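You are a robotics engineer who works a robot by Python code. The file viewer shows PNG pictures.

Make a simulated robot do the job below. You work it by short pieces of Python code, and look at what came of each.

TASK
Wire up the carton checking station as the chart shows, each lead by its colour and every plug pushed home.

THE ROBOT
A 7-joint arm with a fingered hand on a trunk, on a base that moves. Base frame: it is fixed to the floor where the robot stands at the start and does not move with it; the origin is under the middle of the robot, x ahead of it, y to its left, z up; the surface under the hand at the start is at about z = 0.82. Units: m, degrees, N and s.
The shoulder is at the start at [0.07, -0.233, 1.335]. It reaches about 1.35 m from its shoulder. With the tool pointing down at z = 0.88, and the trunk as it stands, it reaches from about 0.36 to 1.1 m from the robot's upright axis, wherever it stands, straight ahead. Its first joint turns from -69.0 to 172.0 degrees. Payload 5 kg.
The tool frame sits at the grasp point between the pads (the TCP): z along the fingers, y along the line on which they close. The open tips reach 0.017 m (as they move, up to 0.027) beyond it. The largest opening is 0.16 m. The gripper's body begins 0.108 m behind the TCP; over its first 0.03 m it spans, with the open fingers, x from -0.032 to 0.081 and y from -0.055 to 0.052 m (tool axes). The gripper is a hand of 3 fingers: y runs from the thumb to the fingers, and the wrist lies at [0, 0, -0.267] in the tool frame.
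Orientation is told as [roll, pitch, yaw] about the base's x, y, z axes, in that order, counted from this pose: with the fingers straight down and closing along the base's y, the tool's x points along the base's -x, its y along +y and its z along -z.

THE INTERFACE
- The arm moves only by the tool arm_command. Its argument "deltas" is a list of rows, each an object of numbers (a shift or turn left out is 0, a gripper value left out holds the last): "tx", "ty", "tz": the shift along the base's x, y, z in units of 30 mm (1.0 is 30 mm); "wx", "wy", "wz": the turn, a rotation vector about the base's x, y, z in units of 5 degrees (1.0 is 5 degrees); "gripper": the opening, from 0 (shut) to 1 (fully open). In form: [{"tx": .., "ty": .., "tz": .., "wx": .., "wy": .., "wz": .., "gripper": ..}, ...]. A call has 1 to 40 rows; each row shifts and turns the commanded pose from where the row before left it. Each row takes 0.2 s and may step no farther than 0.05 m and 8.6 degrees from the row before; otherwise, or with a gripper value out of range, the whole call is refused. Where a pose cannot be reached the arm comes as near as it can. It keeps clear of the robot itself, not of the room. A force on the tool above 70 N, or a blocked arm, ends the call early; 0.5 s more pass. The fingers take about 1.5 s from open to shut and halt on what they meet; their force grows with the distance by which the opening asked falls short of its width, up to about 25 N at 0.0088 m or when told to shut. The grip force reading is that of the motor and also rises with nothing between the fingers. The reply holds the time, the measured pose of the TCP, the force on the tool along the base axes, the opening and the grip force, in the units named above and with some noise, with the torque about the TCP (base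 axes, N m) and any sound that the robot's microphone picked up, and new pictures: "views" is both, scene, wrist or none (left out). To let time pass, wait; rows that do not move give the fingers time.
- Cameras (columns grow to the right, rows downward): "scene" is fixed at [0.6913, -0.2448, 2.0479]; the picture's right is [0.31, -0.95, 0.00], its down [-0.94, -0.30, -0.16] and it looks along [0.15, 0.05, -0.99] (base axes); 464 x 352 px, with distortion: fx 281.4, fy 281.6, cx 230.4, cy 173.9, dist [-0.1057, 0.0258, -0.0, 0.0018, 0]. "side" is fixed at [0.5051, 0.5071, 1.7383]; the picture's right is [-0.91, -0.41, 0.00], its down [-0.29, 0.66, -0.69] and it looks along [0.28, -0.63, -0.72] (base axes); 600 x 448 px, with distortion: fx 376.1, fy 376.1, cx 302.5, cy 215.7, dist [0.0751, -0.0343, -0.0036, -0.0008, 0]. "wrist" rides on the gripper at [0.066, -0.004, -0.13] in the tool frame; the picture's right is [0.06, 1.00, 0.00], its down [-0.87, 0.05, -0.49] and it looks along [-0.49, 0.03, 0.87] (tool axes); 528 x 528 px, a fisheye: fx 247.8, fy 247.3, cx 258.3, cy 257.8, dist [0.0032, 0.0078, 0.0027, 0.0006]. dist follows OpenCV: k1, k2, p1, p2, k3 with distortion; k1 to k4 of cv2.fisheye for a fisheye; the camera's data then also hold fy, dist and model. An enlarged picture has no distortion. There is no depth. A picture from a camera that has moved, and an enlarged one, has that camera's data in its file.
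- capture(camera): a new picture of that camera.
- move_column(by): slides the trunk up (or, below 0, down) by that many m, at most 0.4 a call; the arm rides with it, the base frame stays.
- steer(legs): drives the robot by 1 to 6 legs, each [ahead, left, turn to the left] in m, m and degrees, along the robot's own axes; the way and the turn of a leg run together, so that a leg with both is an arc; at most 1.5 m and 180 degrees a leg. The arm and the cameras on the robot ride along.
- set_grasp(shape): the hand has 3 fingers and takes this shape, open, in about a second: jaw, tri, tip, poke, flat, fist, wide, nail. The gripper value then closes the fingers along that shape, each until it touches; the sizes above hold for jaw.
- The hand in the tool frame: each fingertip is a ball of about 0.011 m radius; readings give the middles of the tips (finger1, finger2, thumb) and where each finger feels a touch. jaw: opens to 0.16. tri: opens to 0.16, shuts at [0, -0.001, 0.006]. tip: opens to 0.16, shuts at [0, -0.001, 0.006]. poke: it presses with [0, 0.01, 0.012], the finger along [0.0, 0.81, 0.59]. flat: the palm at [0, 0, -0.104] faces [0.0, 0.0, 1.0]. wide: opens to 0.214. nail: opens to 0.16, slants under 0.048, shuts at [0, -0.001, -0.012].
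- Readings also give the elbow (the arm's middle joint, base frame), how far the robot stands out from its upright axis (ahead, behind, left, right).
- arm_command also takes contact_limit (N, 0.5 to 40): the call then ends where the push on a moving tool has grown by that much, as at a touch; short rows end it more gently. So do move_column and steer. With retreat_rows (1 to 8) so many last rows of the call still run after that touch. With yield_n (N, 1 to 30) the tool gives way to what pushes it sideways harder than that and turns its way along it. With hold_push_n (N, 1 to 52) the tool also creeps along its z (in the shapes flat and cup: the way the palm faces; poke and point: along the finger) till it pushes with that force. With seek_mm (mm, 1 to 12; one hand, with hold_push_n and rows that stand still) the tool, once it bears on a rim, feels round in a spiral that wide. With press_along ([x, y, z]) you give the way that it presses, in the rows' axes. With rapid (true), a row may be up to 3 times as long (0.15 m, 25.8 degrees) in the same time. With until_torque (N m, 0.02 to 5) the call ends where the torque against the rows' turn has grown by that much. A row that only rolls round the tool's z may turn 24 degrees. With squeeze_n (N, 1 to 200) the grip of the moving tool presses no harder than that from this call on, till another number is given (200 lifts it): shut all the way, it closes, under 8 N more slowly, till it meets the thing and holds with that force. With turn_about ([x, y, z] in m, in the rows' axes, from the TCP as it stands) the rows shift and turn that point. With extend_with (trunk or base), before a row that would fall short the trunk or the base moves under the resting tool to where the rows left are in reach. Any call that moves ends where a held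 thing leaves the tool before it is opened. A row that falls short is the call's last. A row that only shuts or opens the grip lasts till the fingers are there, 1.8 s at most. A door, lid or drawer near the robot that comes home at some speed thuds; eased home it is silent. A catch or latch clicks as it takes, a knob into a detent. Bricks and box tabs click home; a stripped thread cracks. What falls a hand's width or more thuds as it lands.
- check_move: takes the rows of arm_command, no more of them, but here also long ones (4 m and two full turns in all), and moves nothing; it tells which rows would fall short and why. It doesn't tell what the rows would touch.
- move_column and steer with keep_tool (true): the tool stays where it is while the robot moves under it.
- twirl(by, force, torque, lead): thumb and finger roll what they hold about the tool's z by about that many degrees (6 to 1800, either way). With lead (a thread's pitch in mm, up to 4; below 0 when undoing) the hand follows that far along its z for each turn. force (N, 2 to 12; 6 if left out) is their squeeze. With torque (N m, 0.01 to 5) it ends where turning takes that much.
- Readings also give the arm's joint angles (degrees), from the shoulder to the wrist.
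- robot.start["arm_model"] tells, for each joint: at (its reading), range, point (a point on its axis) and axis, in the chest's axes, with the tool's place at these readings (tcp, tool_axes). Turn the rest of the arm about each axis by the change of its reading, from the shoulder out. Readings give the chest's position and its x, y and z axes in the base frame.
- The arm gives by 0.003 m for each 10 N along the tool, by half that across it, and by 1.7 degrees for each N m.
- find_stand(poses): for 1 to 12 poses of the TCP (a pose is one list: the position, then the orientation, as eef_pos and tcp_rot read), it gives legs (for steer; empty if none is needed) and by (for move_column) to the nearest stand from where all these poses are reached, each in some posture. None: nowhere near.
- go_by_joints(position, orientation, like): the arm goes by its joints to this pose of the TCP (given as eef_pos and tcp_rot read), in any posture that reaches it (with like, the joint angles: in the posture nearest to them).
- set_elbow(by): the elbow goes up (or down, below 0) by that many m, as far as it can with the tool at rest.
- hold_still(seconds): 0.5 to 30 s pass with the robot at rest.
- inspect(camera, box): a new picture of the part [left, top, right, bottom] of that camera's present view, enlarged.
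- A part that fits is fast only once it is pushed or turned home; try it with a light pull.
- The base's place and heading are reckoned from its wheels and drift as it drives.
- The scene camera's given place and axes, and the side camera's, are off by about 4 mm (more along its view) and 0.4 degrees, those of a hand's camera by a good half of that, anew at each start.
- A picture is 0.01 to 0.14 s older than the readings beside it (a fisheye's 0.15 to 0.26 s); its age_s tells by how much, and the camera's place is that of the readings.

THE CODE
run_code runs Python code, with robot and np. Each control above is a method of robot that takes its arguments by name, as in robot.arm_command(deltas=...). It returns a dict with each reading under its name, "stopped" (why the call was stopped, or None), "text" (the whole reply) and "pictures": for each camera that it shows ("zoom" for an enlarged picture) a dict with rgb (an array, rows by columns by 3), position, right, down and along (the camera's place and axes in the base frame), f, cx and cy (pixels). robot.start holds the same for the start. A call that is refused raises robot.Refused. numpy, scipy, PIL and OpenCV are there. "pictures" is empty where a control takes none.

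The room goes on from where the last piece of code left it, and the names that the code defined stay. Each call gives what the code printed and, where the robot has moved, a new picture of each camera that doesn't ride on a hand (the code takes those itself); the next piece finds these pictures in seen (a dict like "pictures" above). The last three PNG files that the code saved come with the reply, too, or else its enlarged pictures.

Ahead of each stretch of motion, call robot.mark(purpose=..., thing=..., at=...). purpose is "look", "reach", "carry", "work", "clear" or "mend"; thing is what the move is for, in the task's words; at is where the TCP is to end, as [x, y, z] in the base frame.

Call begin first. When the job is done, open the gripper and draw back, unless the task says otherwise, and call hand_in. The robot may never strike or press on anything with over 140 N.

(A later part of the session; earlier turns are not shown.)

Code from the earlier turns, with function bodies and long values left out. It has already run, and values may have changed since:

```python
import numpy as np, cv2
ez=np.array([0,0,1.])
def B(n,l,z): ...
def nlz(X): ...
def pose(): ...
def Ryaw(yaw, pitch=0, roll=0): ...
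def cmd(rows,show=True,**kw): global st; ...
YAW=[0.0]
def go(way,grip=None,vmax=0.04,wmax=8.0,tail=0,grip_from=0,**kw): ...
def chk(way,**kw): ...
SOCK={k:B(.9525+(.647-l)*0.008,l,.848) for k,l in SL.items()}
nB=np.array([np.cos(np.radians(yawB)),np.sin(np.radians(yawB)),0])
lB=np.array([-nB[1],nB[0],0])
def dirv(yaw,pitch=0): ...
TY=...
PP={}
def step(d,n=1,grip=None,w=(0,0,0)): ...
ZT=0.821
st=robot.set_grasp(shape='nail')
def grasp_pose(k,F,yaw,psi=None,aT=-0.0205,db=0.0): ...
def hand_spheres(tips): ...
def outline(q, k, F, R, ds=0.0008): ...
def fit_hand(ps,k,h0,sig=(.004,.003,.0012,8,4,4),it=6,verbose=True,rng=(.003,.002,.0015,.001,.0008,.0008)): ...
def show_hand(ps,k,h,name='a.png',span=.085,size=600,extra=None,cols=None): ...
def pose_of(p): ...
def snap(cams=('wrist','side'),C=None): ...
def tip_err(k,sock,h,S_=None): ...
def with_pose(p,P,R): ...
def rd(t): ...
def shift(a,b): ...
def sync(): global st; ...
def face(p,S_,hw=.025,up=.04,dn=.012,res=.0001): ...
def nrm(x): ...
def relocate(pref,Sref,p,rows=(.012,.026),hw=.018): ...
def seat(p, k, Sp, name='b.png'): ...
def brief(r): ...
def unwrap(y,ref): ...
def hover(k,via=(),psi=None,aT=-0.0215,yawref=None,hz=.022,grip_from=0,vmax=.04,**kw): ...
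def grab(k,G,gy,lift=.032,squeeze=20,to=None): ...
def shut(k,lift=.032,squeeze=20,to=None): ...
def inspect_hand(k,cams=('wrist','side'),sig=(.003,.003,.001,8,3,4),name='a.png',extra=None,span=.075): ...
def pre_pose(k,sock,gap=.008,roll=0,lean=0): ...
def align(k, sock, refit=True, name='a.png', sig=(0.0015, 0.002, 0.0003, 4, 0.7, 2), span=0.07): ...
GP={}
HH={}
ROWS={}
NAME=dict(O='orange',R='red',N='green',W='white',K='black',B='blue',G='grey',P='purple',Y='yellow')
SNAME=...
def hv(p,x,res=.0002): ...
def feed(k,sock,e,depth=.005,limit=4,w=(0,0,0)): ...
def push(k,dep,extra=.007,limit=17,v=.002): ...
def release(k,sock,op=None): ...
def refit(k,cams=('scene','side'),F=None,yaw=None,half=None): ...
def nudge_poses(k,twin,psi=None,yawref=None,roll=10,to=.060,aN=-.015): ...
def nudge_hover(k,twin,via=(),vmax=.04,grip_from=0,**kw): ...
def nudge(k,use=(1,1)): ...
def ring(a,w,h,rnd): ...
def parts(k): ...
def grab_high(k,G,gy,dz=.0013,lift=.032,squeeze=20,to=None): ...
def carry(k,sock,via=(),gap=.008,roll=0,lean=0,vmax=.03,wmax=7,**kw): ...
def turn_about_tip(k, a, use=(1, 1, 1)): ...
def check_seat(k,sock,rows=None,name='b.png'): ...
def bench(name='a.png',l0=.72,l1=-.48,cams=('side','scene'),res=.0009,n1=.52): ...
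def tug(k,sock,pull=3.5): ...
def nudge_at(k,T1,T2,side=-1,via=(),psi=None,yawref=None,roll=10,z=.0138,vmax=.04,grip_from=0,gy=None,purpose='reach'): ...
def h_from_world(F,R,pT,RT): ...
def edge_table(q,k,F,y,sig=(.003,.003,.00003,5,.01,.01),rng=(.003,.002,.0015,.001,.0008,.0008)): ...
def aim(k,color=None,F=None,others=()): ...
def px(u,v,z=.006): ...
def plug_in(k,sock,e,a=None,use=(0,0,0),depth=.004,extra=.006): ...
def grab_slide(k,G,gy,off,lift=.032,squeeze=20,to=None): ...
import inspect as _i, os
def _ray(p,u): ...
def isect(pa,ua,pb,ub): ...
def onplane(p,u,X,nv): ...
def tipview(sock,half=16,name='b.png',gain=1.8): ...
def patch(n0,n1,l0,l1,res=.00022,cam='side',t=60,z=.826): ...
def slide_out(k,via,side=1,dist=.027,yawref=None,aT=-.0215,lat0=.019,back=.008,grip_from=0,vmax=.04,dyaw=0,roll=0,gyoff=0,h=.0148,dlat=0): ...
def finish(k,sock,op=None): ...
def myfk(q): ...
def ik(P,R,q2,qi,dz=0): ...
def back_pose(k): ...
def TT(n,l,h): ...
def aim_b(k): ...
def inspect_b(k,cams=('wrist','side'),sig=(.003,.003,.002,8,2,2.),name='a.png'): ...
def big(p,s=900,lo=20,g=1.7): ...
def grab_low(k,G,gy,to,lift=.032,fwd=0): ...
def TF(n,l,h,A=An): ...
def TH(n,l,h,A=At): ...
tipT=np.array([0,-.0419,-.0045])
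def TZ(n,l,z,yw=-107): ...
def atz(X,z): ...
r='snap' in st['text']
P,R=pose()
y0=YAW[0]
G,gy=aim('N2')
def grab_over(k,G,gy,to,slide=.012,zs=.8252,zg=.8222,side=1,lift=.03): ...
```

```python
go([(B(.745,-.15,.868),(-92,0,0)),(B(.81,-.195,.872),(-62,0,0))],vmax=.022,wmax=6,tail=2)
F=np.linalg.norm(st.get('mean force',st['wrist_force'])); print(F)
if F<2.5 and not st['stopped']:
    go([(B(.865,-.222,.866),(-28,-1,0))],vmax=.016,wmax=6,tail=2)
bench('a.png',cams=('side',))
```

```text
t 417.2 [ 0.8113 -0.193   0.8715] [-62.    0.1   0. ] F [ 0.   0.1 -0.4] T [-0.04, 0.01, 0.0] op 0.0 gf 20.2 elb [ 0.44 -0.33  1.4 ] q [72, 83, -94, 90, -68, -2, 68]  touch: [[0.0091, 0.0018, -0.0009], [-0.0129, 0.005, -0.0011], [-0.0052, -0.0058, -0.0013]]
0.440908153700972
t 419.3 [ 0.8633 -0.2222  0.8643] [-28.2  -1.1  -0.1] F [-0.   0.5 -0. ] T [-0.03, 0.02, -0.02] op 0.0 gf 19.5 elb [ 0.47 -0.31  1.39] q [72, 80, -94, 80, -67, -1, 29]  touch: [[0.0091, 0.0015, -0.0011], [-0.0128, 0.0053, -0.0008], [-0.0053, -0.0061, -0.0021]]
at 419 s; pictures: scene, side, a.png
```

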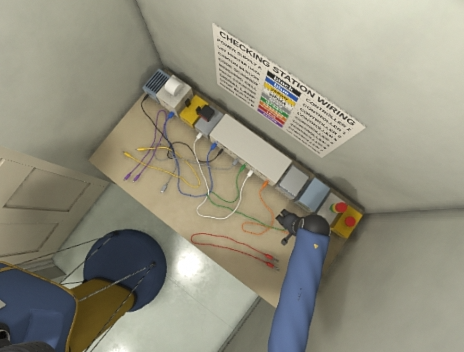

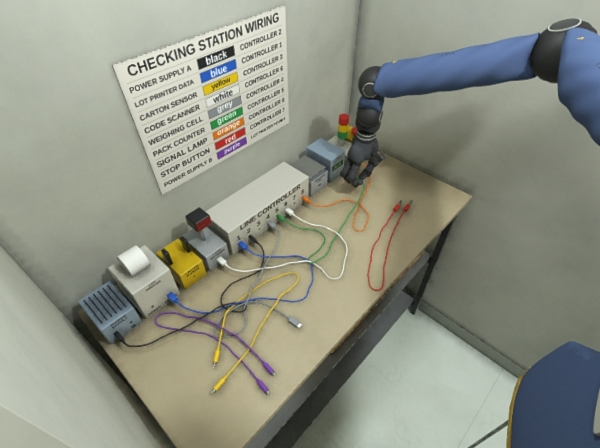

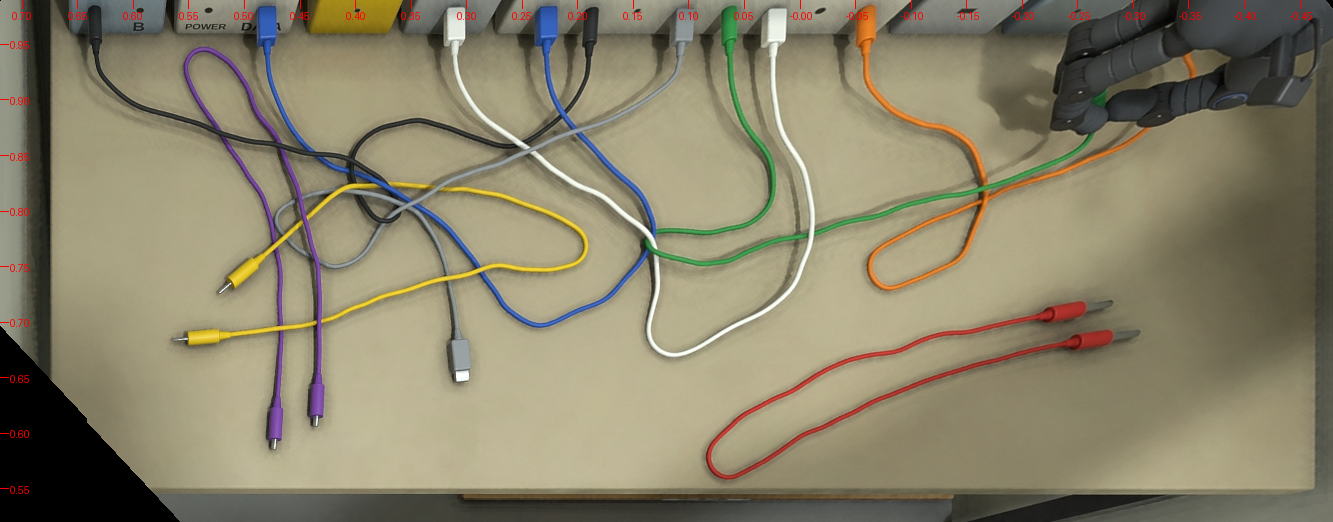

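```python
inspect_hand('N2',cams=('wrist','side'),sig=(.002,.002,.0015,5,3,.5),name='c.png')
e,a=carry('N2','PC',gap=.006,vmax=.018); print(e,a)
tipview('PC',half=22,gain=1.6)
```

```text
hand fit F [-27.   -1.3  -1.2] psi,pitch,roll [ 0.3 -5.4 -0. ] tip [-41.   -1.4   0.1] +- [0.4 0.1 0.5] [0.3 1.3 0. ]
to [ 0.9139 -0.222   0.8488] [-18.9  -5.4  -0. ]
t 420.8 [ 0.9137 -0.2243  0.8513] [-19.   -5.1   0.4] F [-0.2  0.4  0.1] T [0.02, -0.03, -0.03] op 0.0 gf 19.7 elb [ 0.49 -0.3   1.39] q [74, 77, -97, 75, -62, 1, 18]  touch: [[0.0088, 0.0015, -0.0007], [-0.0132, 0.0048, -0.0019], [-0.0049, -0.006, -0.0022]]
hand fit F [-27.1  -1.3  -1.2] psi,pitch,roll [ 0.3 -5.5 -0. ] tip [-41.   -1.4   0.2] +- [0.3 0.1 0.3] [0.3 0.7 0. ]
socket seen off by [-0.  -0.8  0.8] size [4.2 4. ]
tip-socket n,l,z [-6.7 -1.2  1.7] yaw,pitch,roll -0.1 -0.4 0.4
[-0.0067 -0.0012  0.0017] [-0.0615 -0.4486  0.3862]
n [-1.35 16.41] l [23.3   1.05] z [-0.23 17.27]
at 421 s; pictures: scene, side, c.png, a.png, b.png
```

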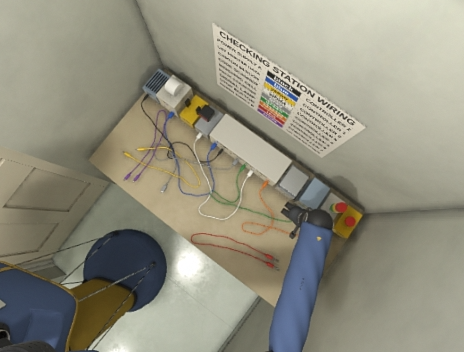

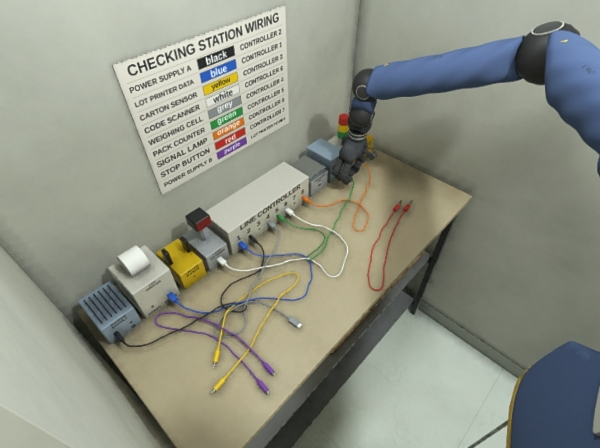

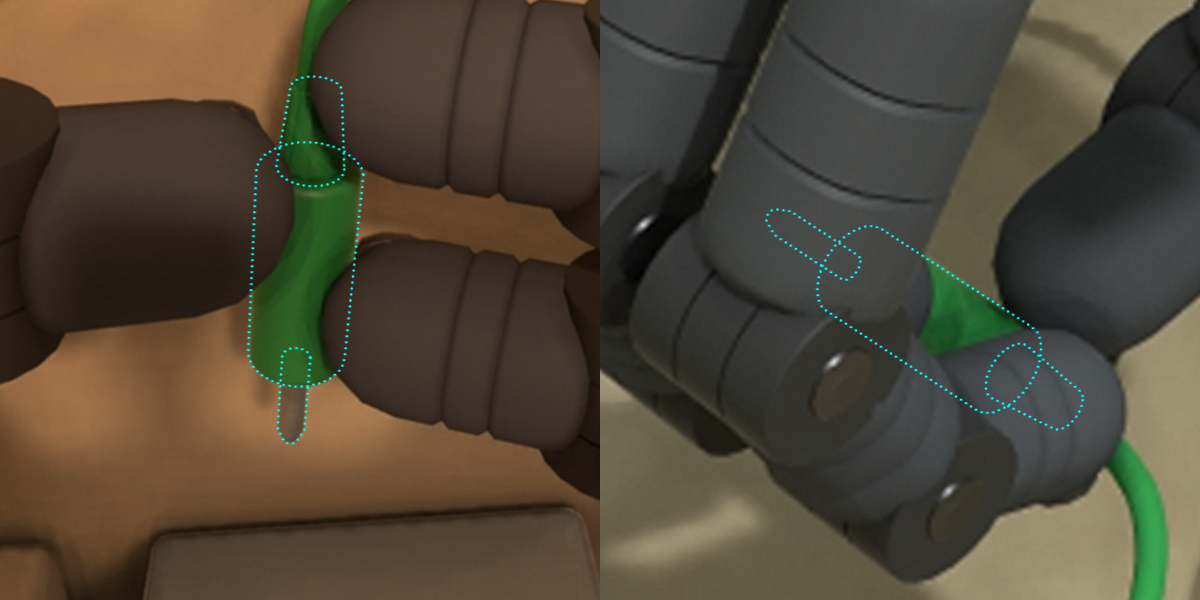

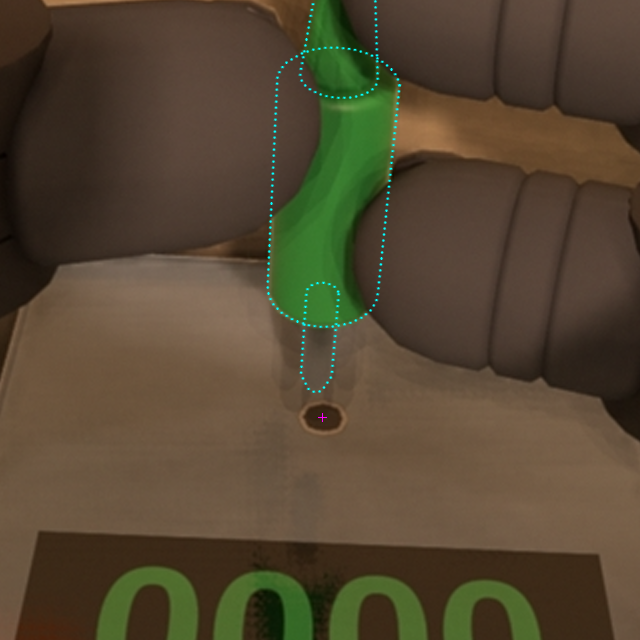

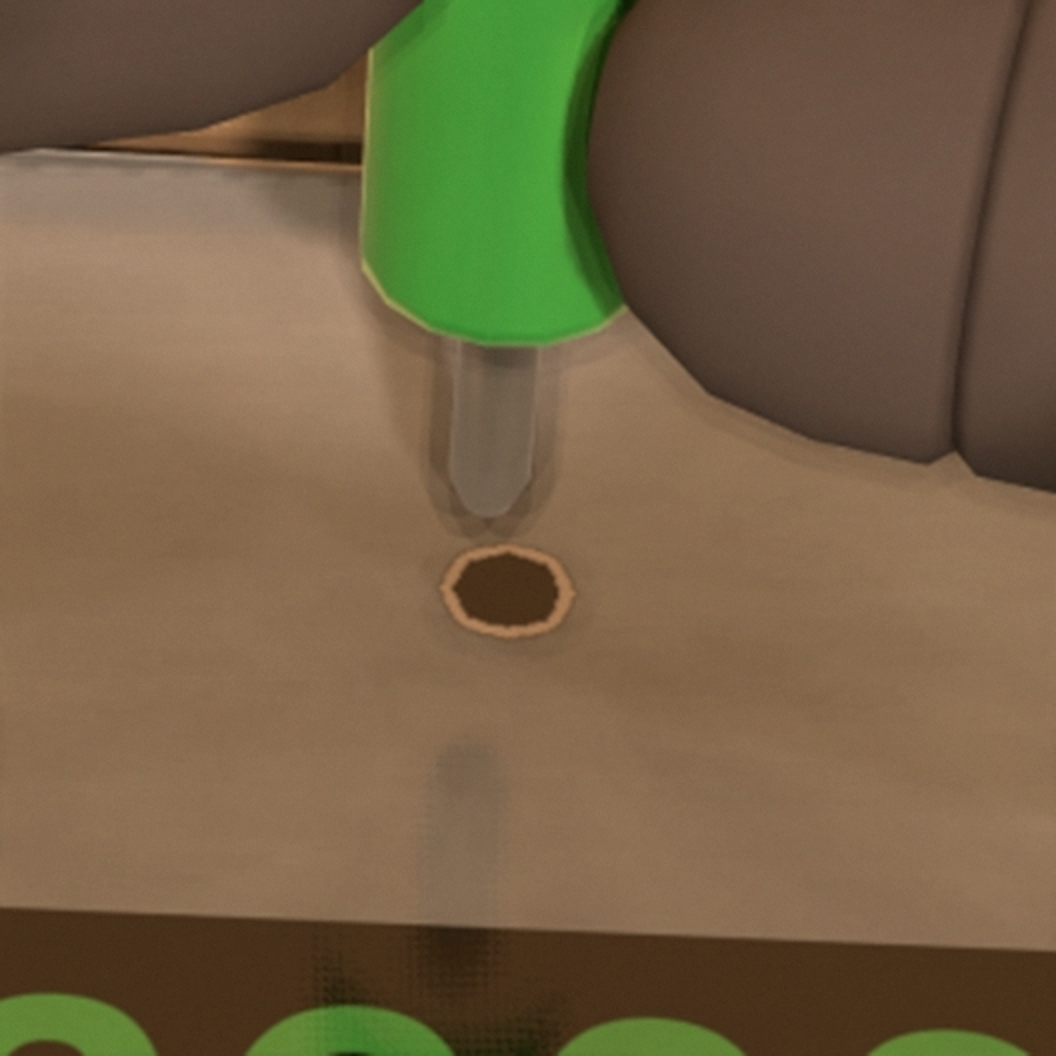

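```python
os.remove('a.png'); os.remove('c.png')
robot.mark(purpose='work',thing='green plug into '+SNAME['PC'],at=(pose()[0]+nB*.021).tolist())
P0=pose()[0]; cmd(step(nB*.0045+lB*.0005-ez*.0011,2)+[{}]); sync(); print((nlz(pose()[0])-nlz(P0))*1000); tipview('PC',half=16,gain=1.7)
```

```text
t 421.5 [ 0.9179 -0.2227  0.8487] [-19.   -5.1   0.4] F [-0.1  0.7 -0.5] T [0.01, 0.0, 0.0] op 0.0 gf 20.1 elb [ 0.49 -0.29  1.38] q [74, 76, -97, 74, -62, 1, 18]  touch: [[0.0091, 0.0021, -0.0011], [-0.0133, 0.0058, -0.0011], [-0.0058, -0.0059, -0.0016]]
[ 4.6373  1.5513 -2.911 ]
n [-1.26 17.06] l [24.11  1.04] z [-0.36 17.74]
at 422 s; pictures: scene, side, b.png
```

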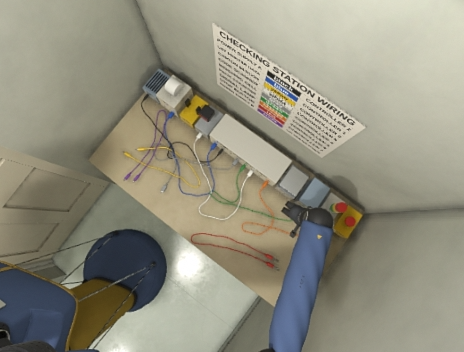

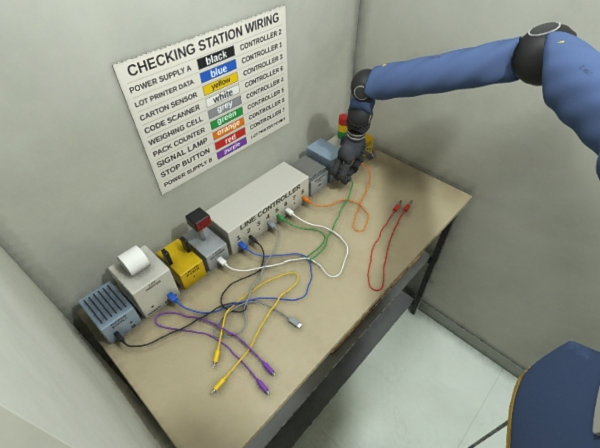

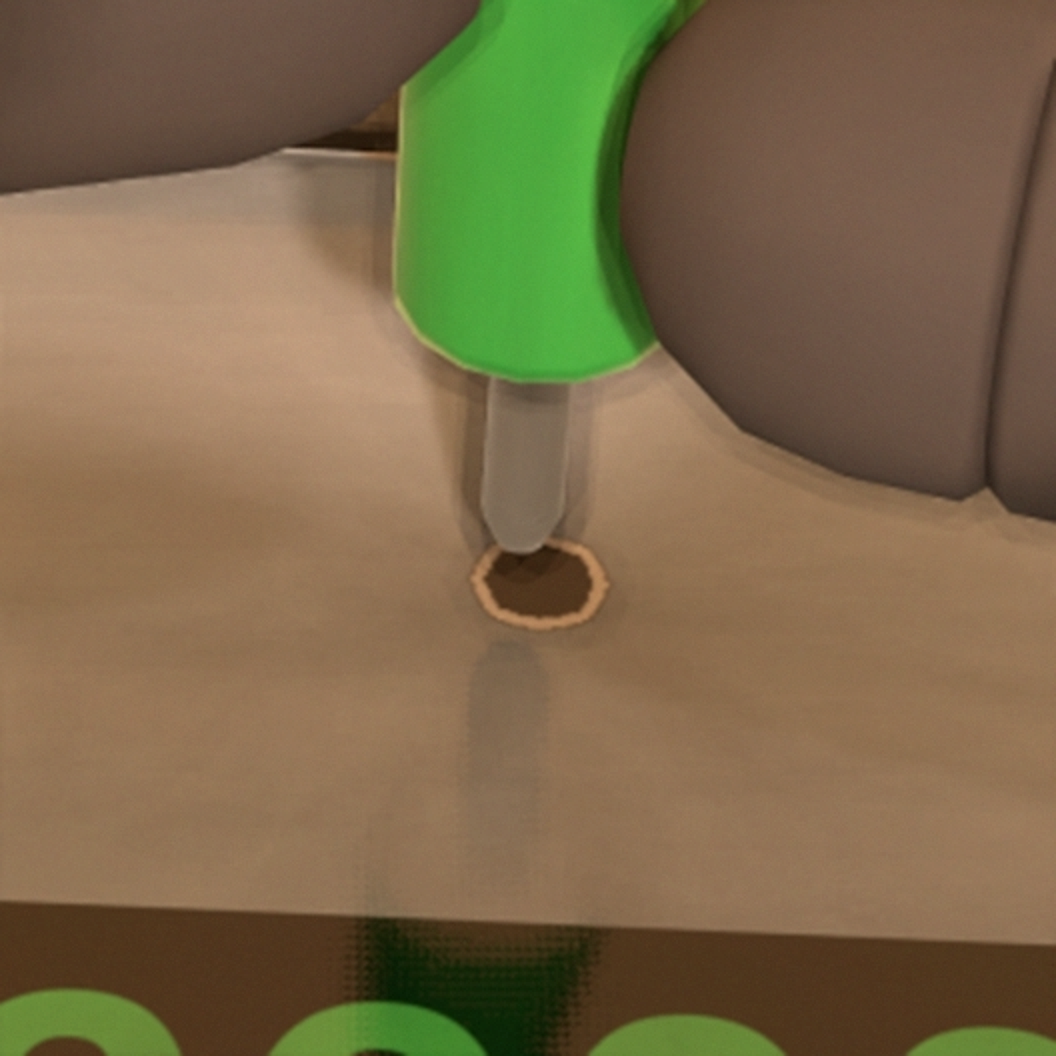

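```python
P0=pose()[0]; cmd(step(nB*.001+lB*.001-ez*.0003,1)+step(nB*.0074,4),contact_limit=4); sync(); print((nlz(pose()[0])-nlz(P0))*1000); tipview('PC',half=16,gain=1.7)
```

```text
t 423.2 [ 0.924  -0.2209  0.8486] [-19.2  -5.1   0.4] F [ 3.5 -0.8 -0.7] T [0.01, 0.04, -0.08] op 0.0 gf 19.7 elb [ 0.5  -0.29  1.38] q [74, 76, -97, 73, -62, 1, 17] stopped in row 5: the force on the tool changed by as much a touch: [[0.0093, 0.0025, -0.0014], [-0.012, 0.0052, -0.0008], [-0.0048, -0.007, -0.0019]]
[6.4393 1.3172 0.2757]
n [-1.19 17.87] l [24.61  1.07] z [-0.43 17.42]
at 423 s; pictures: scene, side, b.png
```

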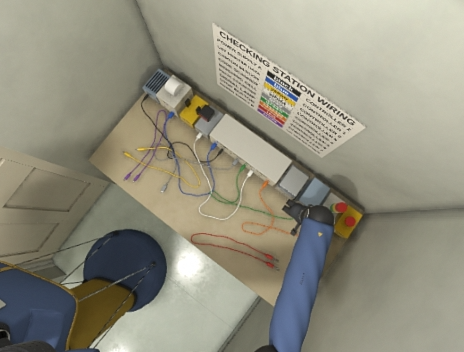

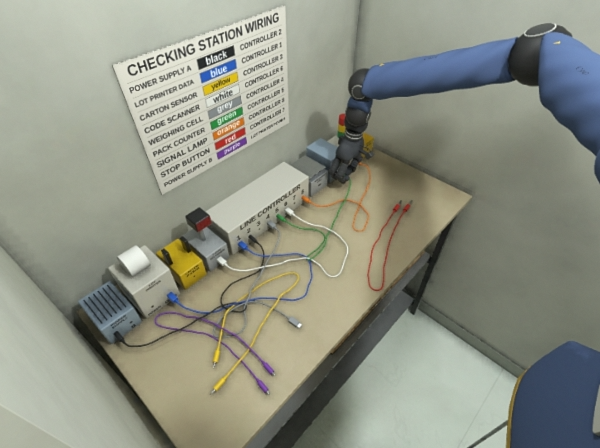

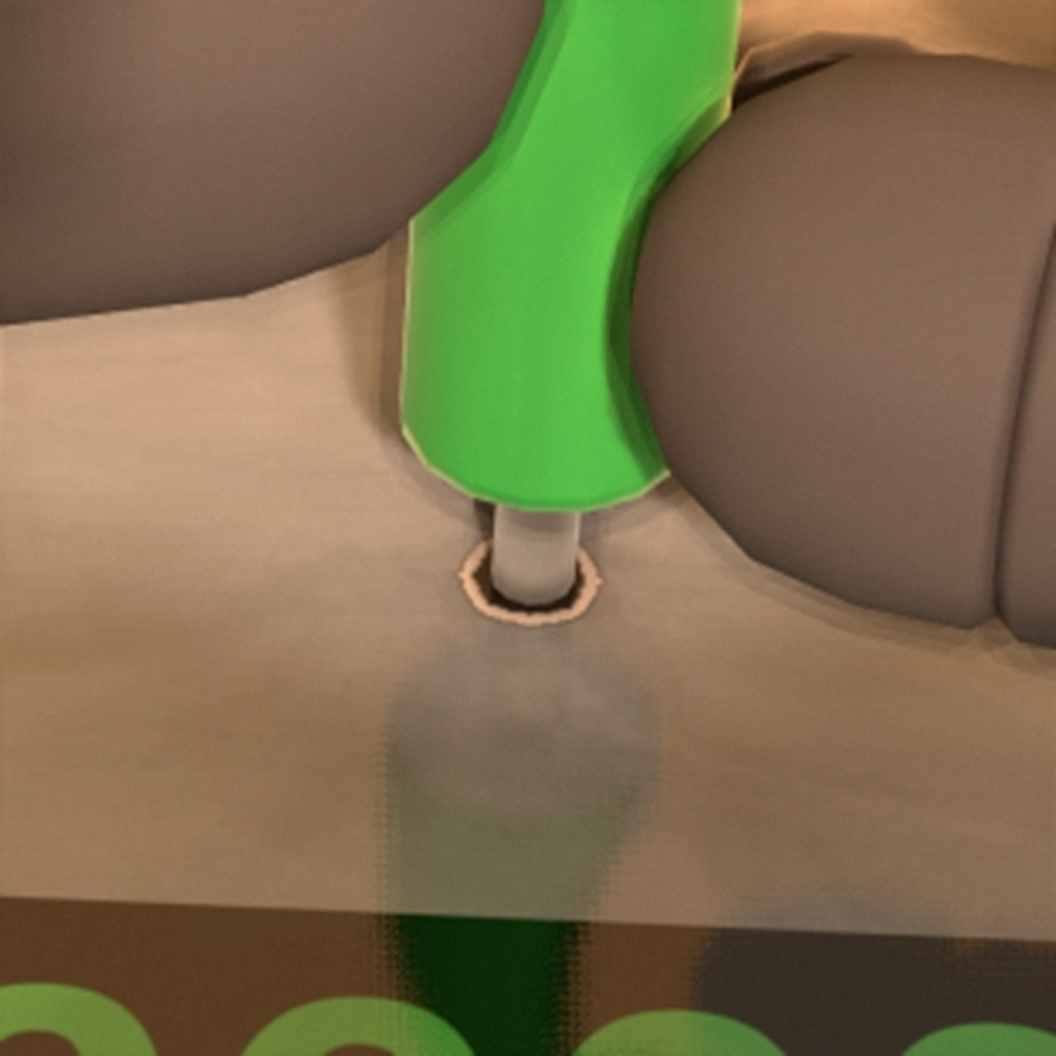

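```python
print(ROWS)
cmd([dict(gripper=0.0)],squeeze_n=23,show=False); push('N2',.0045,extra=.0055,v=.0015,limit=19); r='snap' in st['text']; print(r); g=check_seat('N2','PC')
if r and finish('N2','PC',op=.017): bench('a.png')
```

```text
{'PD': None, 'PP': None, 'A': (0.019, 0.03), 'B': (0.019, 0.03)}
t 426.4 [ 0.9336 -0.2227  0.8484] [-18.9  -4.9   0.4] F [-15.3   2.6   2.4] T [0.0, -0.05, 0.05] op 0.0 gf 23.1 elb [ 0.51 -0.28  1.38] q [74, 74, -97, 71, -62, 2, 16]  touch: [[0.0093, 0.0021, -0.001], [-0.0169, 0.0042, -0.001], [-0.0035, -0.0058, -0.0022]] heard: snap
hand depth mm 14.8
True
match 0.85 gap mm 0.3
t 427.3 [ 0.9335 -0.2224  0.8484] [-19.1  -5.    0.3] F [-4.5 -0.   1.5] T [0.02, 0.0, -0.01] op 0.0 gf 23.2 elb [ 0.51 -0.28  1.38] q [74, 75, -97, 71, -62, 2, 16]  touch: [[0.0084, 0.0011, -0.0014], [-0.0173, 0.0038, -0.0017], [-0.0046, -0.0064, -0.002]]
t 428.2 [ 0.9337 -0.2216  0.8481] [-19.   -5.2   0.4] F [ 7.  -0.9  0.2] T [0.05, 0.01, -0.04] op 0.0 gf 22.7 elb [ 0.51 -0.28  1.38] q [74, 75, -97, 72, -62, 1, 17]  touch: [[0.0093, 0.0013, -0.0009], [-0.0154, 0.0045, -0.001], [-0.0046, -0.0054, -0.0022]]
match 0.84 gap mm 0.1
t 430.1 [ 0.9342 -0.2232  0.8492] [-18.9  -5.1   0.4] F [0.1 0.4 0.3] T [0.0, 0.0, -0.01] op 0.0171 gf 0.1 elb [ 0.51 -0.28  1.38] q [74, 75, -97, 71, -62, 2, 16]
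at 430 s; pictures: scene, side, c.png, a.png
```

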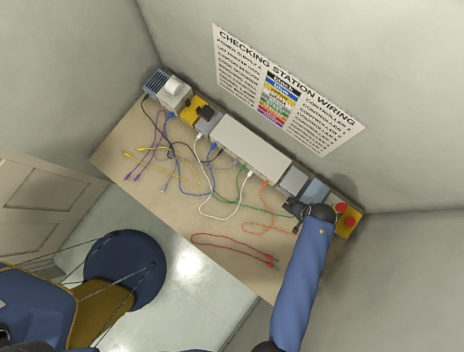

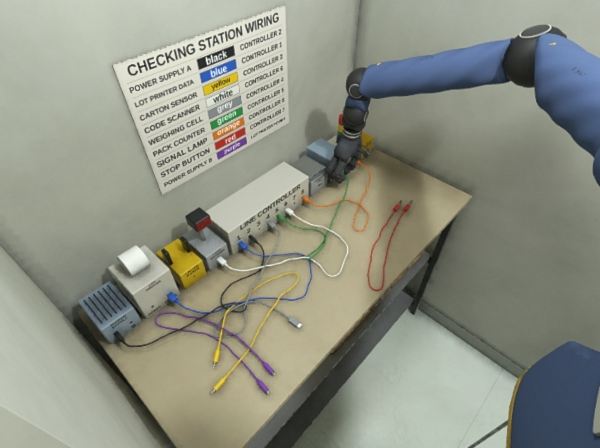

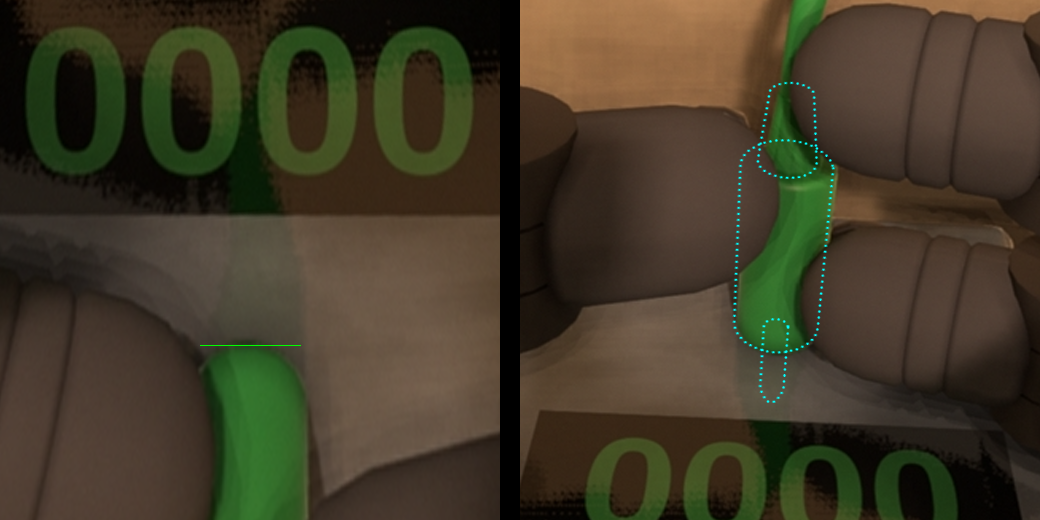

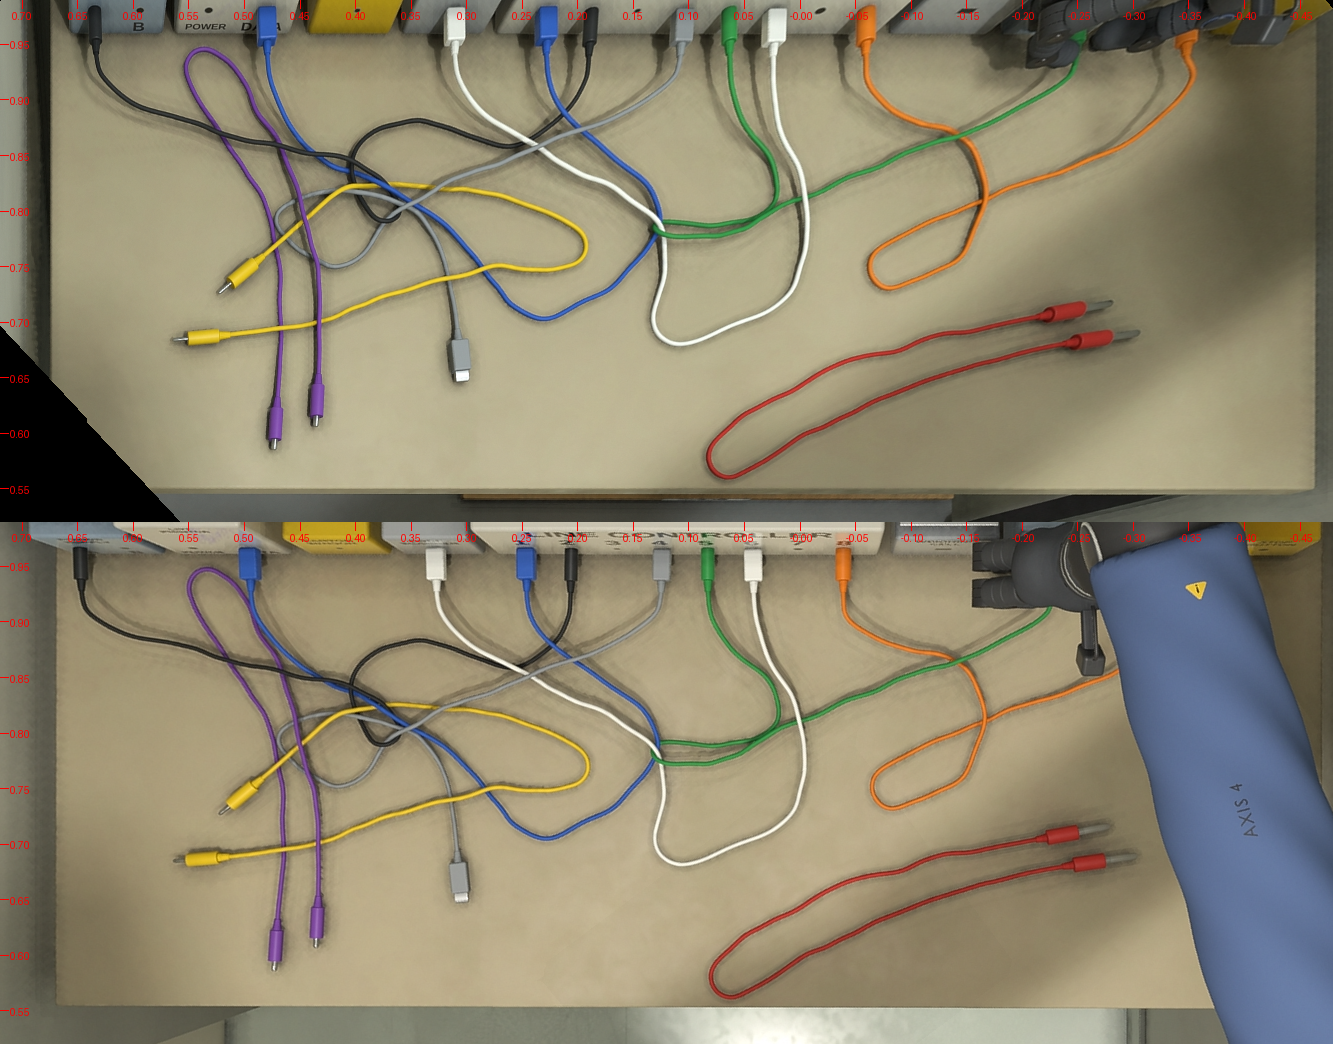

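```python
os.remove('c.png')
sh=refit('R1',('scene','side'),F=(.7135,-.254),yaw=-100)+refit('R2',('scene','side'),F=(.688,-.278),yaw=-100)
def thumb_push(k,via,dist=.035,side=1,back=.020,yawref=None,dyaw=9,aT=-.0215,grip_from=2,znail=.8352,gyoff=0,lat0=None):
    F,y=PP[k]; d=dirv(y); s=np.cross(ez,d); yw=unwrap(y+gyoff,YAW[0] if yawref is None else yawref); r=TY[k[0]]['w']/2+.007
    def T(lat,z,yw_=yw): A=(yw_,0,0); X=F-d*back+s*lat-Ryaw(*A)@tipT; X[2]=z; return (X,A)
    lat0=-(r+.002) if lat0 is None else lat0
    way=list(via)+[T(lat0,.885),T(lat0,znail+.016)]; chk(way)
    GP[k]=(None,aT); PP[k]=(F+s*(dist+back*np.radians(dyaw))-d*.003,y+dyaw); G,gy=grasp_pose(k,*PP[k],*GP[k]); gy=unwrap(gy,yw)
    robot.mark(purpose='reach',thing=NAME[k[0]]+' lead plug',at=G.tolist())
    go(way,grip=.06,grip_from=grip_from); sync()
    go([T(lat0,znail),T(dist-r,znail,yw+dyaw*.7)],vmax=.006,contact_limit=6); sync()
    if st['stopped']: return False
    go([(pose()[0]+ez*.010-s*.004,(yw+dyaw*.8,0,0)),(G+ez*.026,(gy,0,0))],grip=TY[k[0]]['w']+.008,vmax=.012,wmax=5,tail=2,grip_from=1); return True
P,R=pose(); y0=YAW[0]
if thumb_push('R1',[(P+ez*.04-nB*.014,(y0,-4,0)),(B(.83,-.225,.897),(-60,0,0))],yawref=-100): G,gy=aim('R1')
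```

```text
R1 scene [ 0.711  -0.2491  0.828 ] -99.4
R1 side [ 0.711  -0.2484  0.828 ] -98.4
R2 scene [ 0.6857 -0.273   0.828 ] -101.0
R2 side [ 0.6857 -0.2727  0.828 ] -100.2
13 rows; every row is in reach
t 433.3 [ 0.7288 -0.2227  0.8499] [-98.6  -0.1  -0.2] F [-0.2 -0.1  0.5] T [0.02, -0.01, 0.0] op 0.0602 gf 0.2 elb [ 0.38 -0.36  1.42] q [65, 90, -93, 98, -62, -4, 105] 
t 435.4 [ 0.751  -0.2187  0.839 ] [-95.9   0.2  -0.3] F [ 0.1 -0.6  3.6] T [0.05, 0.16, 0.02] op 0.0602 gf 0.0 elb [ 0.4  -0.35  1.4 ] q [64, 88, -92, 94, -62, -3, 102] stopped in row 7: the force on the tool changed by as much a touch: [-, -, [0.0001, -0.0382, 0.0056]]
at 435 s; pictures: scene, side, 1593_zoom.png, 1594_zoom.png, 1595_zoom.png
```

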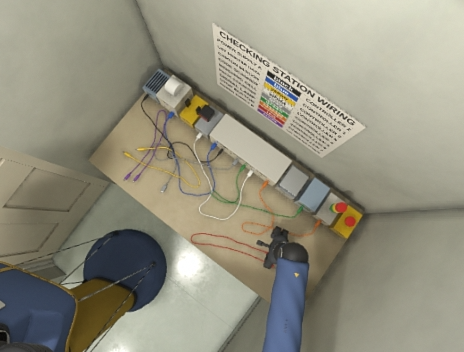

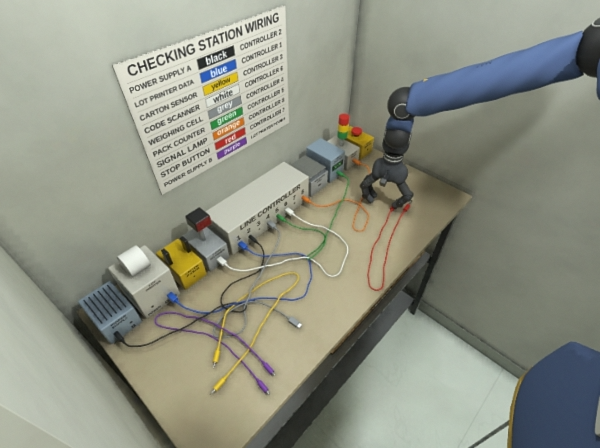

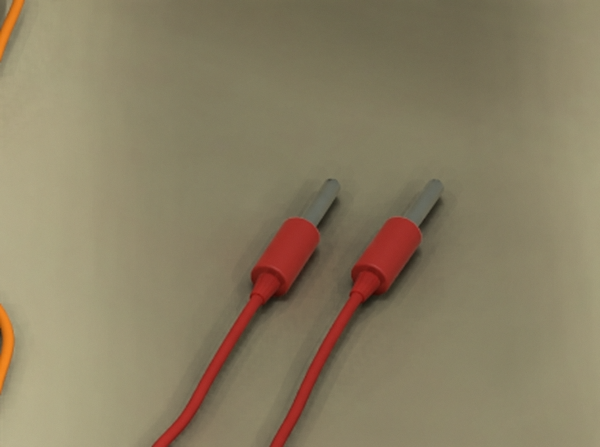

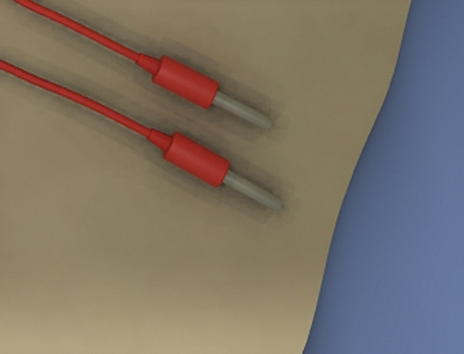

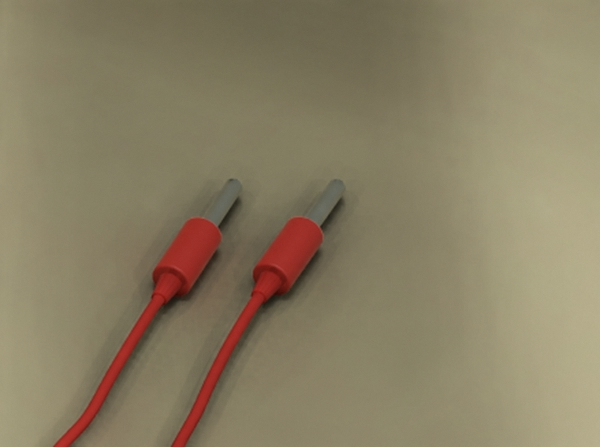

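```python
sync(); P=pose()[0]; s=np.cross(ez,dirv(-96)); print(nlz(P))
go([(P+s*.003+ez*.0003,(-95.5,0,0)),(P+s*.027+ez*.0003,(-91,0,0))],vmax=.006,contact_limit=6); sync()
if not st['stopped']:
    PP['R1']=(B(.745,-.243,ZT+.007),-90.); G,gy=grasp_pose('R1',*PP['R1'],*GP['R1']); gy=unwrap(gy,-90)
    go([(pose()[0]+ez*.010-s*.004,(-90,0,0)),(G+ez*.027,(gy,0,0))],grip=.022,vmax=.012,wmax=5,tail=2,grip_from=1)
    G,gy=aim('R1')
```

```text
[ 0.7515 -0.2184  0.8388]
t 436.9 [ 0.7629 -0.2156  0.8391] [-92.3  -0.5   0.1] F [-0.8  0.4  3.3] T [0.02, 0.14, -0.01] op 0.0605 gf 0.0 elb [ 0.41 -0.35  1.4 ] q [64, 87, -92, 94, -62, -4, 98] stopped in row 5: the force on the tool changed by as much a touch: [-, -, [0.001, -0.0374, 0.0056]]
at 437 s; pictures: scene, side
```

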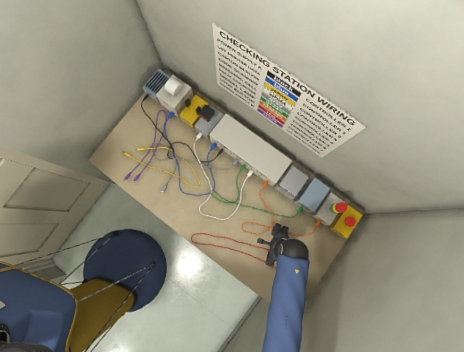

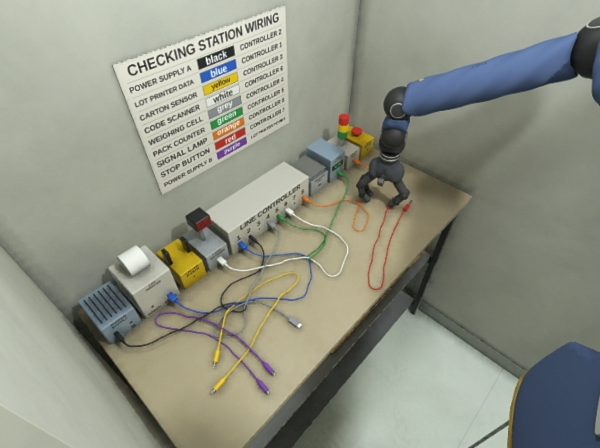

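```python
sync(); P=pose()[0]; print(nlz(P))
cmd(step(ez*.0012,1)+step(s*.017,3),contact_limit=8); sync()
PP['R1']=(B(.750,-.243,ZT+.007),-90.); G,gy=grasp_pose('R1',*PP['R1'],*GP['R1']); gy=unwrap(gy,-90)
go([(pose()[0]+ez*.010-s*.004,(-90,0,0)),(G+ez*.027,(gy,0,0))],grip=.022,vmax=.012,wmax=5,tail=2,grip_from=1)
G,gy=aim('R1')
```

```text
[ 0.7637 -0.2157  0.8393]
t 438.3 [ 0.7804 -0.2124  0.8393] [-91.9  -0.3   0.1] F [ 0.3 -1.3  2.5] T [-0.01, 0.12, 0.01] op 0.0602 gf 0.0 elb [ 0.42 -0.34  1.4 ] q [64, 86, -91, 92, -63, -3, 97]  touch: [-, -, [0.0002, -0.0417, 0.0077]]
t 440.7 [ 0.7403 -0.2211  0.8462] [-81.2  -0.3   0.1] F [-0.  -0.1 -0.3] T [-0.03, -0.01, -0.03] op 0.021 gf 0.1 elb [ 0.39 -0.36  1.41] q [63, 89, -91, 96, -62, -4, 87] 
plug [ 0.7474 -0.2431  0.828 ] -88.9 moved [-0.8 -2.5] hand err a,b,z [ 1.1  2.8 25.4] yaw err -1.5
at 441 s; pictures: scene, side, a.png
```

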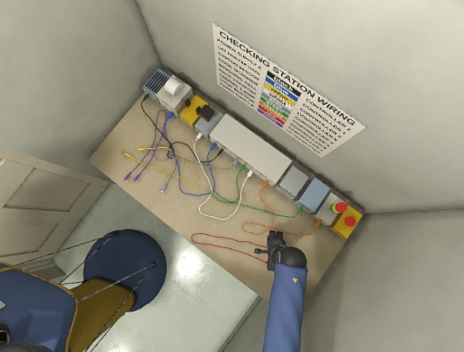

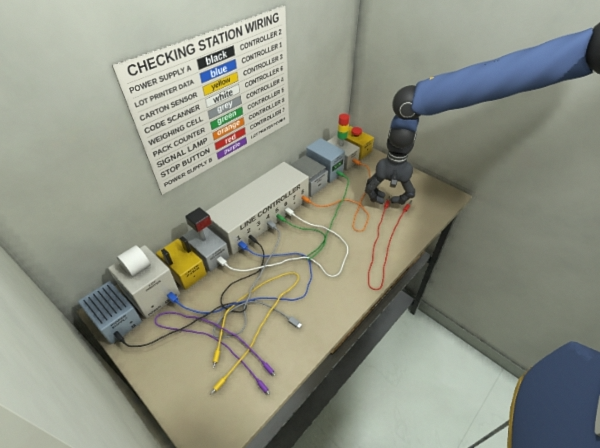

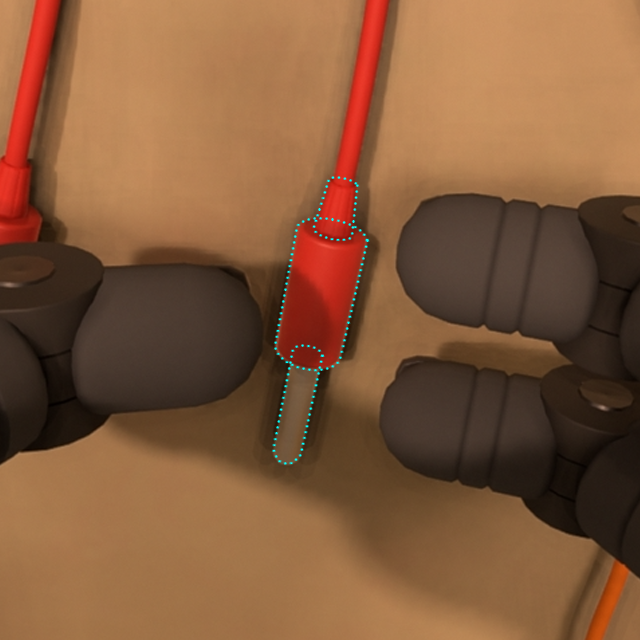

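```python
import inspect as _ins
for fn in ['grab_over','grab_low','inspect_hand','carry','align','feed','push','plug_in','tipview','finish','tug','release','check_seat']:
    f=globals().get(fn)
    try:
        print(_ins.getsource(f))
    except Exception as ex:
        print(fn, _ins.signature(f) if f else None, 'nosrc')
print(TY); print({k:(nlz(v[0]).round(4),round(v[1],1)) for k,v in PP.items()}); print(GP); print(HH); print(YAW)
```

```text
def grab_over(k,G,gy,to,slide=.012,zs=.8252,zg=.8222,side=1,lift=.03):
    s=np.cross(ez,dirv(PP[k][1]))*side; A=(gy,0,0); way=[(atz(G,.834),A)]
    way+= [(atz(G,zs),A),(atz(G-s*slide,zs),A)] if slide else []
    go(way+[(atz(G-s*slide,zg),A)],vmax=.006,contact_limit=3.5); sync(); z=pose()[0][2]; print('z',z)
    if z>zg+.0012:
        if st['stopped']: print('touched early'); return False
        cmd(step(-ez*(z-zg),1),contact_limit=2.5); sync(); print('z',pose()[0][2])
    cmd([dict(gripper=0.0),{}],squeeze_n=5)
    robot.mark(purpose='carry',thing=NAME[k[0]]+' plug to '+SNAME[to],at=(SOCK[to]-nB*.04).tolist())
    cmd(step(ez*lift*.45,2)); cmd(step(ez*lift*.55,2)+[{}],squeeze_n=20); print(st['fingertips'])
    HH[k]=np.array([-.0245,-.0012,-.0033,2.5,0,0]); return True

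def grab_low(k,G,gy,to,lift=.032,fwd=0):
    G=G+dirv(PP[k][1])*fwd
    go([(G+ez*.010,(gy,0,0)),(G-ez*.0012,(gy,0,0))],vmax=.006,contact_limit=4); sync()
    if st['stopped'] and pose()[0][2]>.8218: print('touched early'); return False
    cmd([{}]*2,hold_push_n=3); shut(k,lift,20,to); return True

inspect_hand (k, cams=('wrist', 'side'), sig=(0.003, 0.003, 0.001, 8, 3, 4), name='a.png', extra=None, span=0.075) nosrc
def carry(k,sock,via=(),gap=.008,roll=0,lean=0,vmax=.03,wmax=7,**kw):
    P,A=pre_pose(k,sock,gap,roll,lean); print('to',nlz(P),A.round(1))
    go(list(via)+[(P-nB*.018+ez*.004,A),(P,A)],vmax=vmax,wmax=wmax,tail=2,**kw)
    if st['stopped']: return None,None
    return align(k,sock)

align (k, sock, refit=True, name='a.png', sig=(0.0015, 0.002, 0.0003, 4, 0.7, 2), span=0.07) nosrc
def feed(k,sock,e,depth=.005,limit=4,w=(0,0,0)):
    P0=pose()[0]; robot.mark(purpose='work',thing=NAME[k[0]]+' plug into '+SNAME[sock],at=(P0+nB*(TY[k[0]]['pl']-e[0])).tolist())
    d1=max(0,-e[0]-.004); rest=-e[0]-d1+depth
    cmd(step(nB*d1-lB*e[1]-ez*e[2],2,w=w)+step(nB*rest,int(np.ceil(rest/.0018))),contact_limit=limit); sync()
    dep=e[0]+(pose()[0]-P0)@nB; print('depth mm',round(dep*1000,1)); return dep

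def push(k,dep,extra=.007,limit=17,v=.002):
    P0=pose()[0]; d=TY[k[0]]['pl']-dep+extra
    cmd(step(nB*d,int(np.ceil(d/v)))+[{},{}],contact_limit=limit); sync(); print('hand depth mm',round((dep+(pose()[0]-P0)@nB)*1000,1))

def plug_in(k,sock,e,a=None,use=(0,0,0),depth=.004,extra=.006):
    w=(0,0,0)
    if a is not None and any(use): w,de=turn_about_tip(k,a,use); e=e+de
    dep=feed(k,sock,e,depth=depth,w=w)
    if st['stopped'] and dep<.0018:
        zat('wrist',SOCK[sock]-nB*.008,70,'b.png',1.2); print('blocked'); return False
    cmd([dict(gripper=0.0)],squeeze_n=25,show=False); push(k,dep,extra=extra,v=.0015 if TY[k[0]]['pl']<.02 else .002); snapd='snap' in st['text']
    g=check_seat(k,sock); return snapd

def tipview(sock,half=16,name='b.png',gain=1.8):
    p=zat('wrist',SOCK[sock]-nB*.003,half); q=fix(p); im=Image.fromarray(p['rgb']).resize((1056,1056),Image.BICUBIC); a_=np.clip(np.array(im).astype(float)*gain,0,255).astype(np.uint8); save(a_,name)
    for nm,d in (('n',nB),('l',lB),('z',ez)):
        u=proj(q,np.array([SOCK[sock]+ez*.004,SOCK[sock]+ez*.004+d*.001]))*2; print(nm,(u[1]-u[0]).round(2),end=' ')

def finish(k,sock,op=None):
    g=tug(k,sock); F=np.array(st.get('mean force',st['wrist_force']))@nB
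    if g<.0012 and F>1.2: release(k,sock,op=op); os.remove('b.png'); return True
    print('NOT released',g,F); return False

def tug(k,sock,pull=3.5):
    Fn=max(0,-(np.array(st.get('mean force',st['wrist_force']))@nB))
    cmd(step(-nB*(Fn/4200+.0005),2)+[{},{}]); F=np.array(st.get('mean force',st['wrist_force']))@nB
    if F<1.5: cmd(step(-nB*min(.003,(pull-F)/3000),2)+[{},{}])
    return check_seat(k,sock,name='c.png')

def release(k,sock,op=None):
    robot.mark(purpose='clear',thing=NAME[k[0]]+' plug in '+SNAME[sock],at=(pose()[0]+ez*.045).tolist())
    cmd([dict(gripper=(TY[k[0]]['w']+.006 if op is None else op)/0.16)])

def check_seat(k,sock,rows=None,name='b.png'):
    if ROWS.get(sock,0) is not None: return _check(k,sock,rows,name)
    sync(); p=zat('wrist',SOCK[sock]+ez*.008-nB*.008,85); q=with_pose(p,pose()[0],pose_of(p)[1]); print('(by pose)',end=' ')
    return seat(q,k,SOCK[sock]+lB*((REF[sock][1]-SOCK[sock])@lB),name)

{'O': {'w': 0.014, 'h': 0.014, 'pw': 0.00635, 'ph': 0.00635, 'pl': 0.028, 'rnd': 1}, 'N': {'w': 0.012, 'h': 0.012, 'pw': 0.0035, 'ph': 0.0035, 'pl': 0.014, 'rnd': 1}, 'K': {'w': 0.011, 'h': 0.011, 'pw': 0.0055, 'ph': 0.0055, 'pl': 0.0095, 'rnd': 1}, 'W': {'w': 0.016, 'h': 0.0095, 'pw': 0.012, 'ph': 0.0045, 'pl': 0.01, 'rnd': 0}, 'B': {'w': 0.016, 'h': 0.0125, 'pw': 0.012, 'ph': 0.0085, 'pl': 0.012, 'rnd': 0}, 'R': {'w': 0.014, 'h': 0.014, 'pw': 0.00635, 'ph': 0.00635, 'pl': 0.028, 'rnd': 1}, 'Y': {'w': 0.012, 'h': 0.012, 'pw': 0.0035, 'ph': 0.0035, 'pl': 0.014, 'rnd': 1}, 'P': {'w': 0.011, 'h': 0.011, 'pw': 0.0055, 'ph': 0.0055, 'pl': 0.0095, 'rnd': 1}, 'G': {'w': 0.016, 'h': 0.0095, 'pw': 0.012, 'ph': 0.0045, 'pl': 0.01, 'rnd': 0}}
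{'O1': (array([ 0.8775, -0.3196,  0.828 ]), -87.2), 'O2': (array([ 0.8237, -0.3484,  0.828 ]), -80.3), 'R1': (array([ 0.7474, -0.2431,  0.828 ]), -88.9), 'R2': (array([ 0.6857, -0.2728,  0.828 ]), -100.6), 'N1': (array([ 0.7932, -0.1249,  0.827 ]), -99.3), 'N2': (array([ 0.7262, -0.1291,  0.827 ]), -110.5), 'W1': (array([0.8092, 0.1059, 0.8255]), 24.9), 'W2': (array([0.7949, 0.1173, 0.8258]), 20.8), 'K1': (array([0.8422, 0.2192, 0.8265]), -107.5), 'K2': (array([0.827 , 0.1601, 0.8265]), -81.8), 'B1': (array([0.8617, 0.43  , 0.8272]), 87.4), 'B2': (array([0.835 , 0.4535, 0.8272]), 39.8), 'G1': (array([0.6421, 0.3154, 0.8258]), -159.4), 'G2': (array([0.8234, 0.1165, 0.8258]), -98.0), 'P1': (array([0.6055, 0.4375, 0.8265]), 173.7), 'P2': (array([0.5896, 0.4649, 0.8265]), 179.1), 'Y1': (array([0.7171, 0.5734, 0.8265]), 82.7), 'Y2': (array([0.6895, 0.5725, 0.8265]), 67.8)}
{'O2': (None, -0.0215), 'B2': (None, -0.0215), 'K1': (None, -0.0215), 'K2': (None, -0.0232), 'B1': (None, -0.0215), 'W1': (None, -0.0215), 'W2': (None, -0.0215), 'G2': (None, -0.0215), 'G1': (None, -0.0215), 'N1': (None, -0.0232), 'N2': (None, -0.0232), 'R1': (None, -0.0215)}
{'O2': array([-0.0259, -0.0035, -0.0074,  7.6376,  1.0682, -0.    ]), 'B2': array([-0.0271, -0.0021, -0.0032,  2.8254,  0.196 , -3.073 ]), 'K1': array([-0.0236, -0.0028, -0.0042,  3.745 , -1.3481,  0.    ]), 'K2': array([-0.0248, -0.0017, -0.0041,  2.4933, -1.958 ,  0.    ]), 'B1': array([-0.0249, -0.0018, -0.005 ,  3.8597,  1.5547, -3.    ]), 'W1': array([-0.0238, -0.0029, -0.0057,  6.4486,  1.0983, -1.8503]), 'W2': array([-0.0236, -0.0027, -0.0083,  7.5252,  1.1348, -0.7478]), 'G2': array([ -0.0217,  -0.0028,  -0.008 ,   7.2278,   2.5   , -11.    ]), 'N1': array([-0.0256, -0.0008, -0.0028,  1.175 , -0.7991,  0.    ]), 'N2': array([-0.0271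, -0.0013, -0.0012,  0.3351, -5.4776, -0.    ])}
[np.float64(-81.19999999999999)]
at 441 s; pictures: none, as the robot has not moved
```

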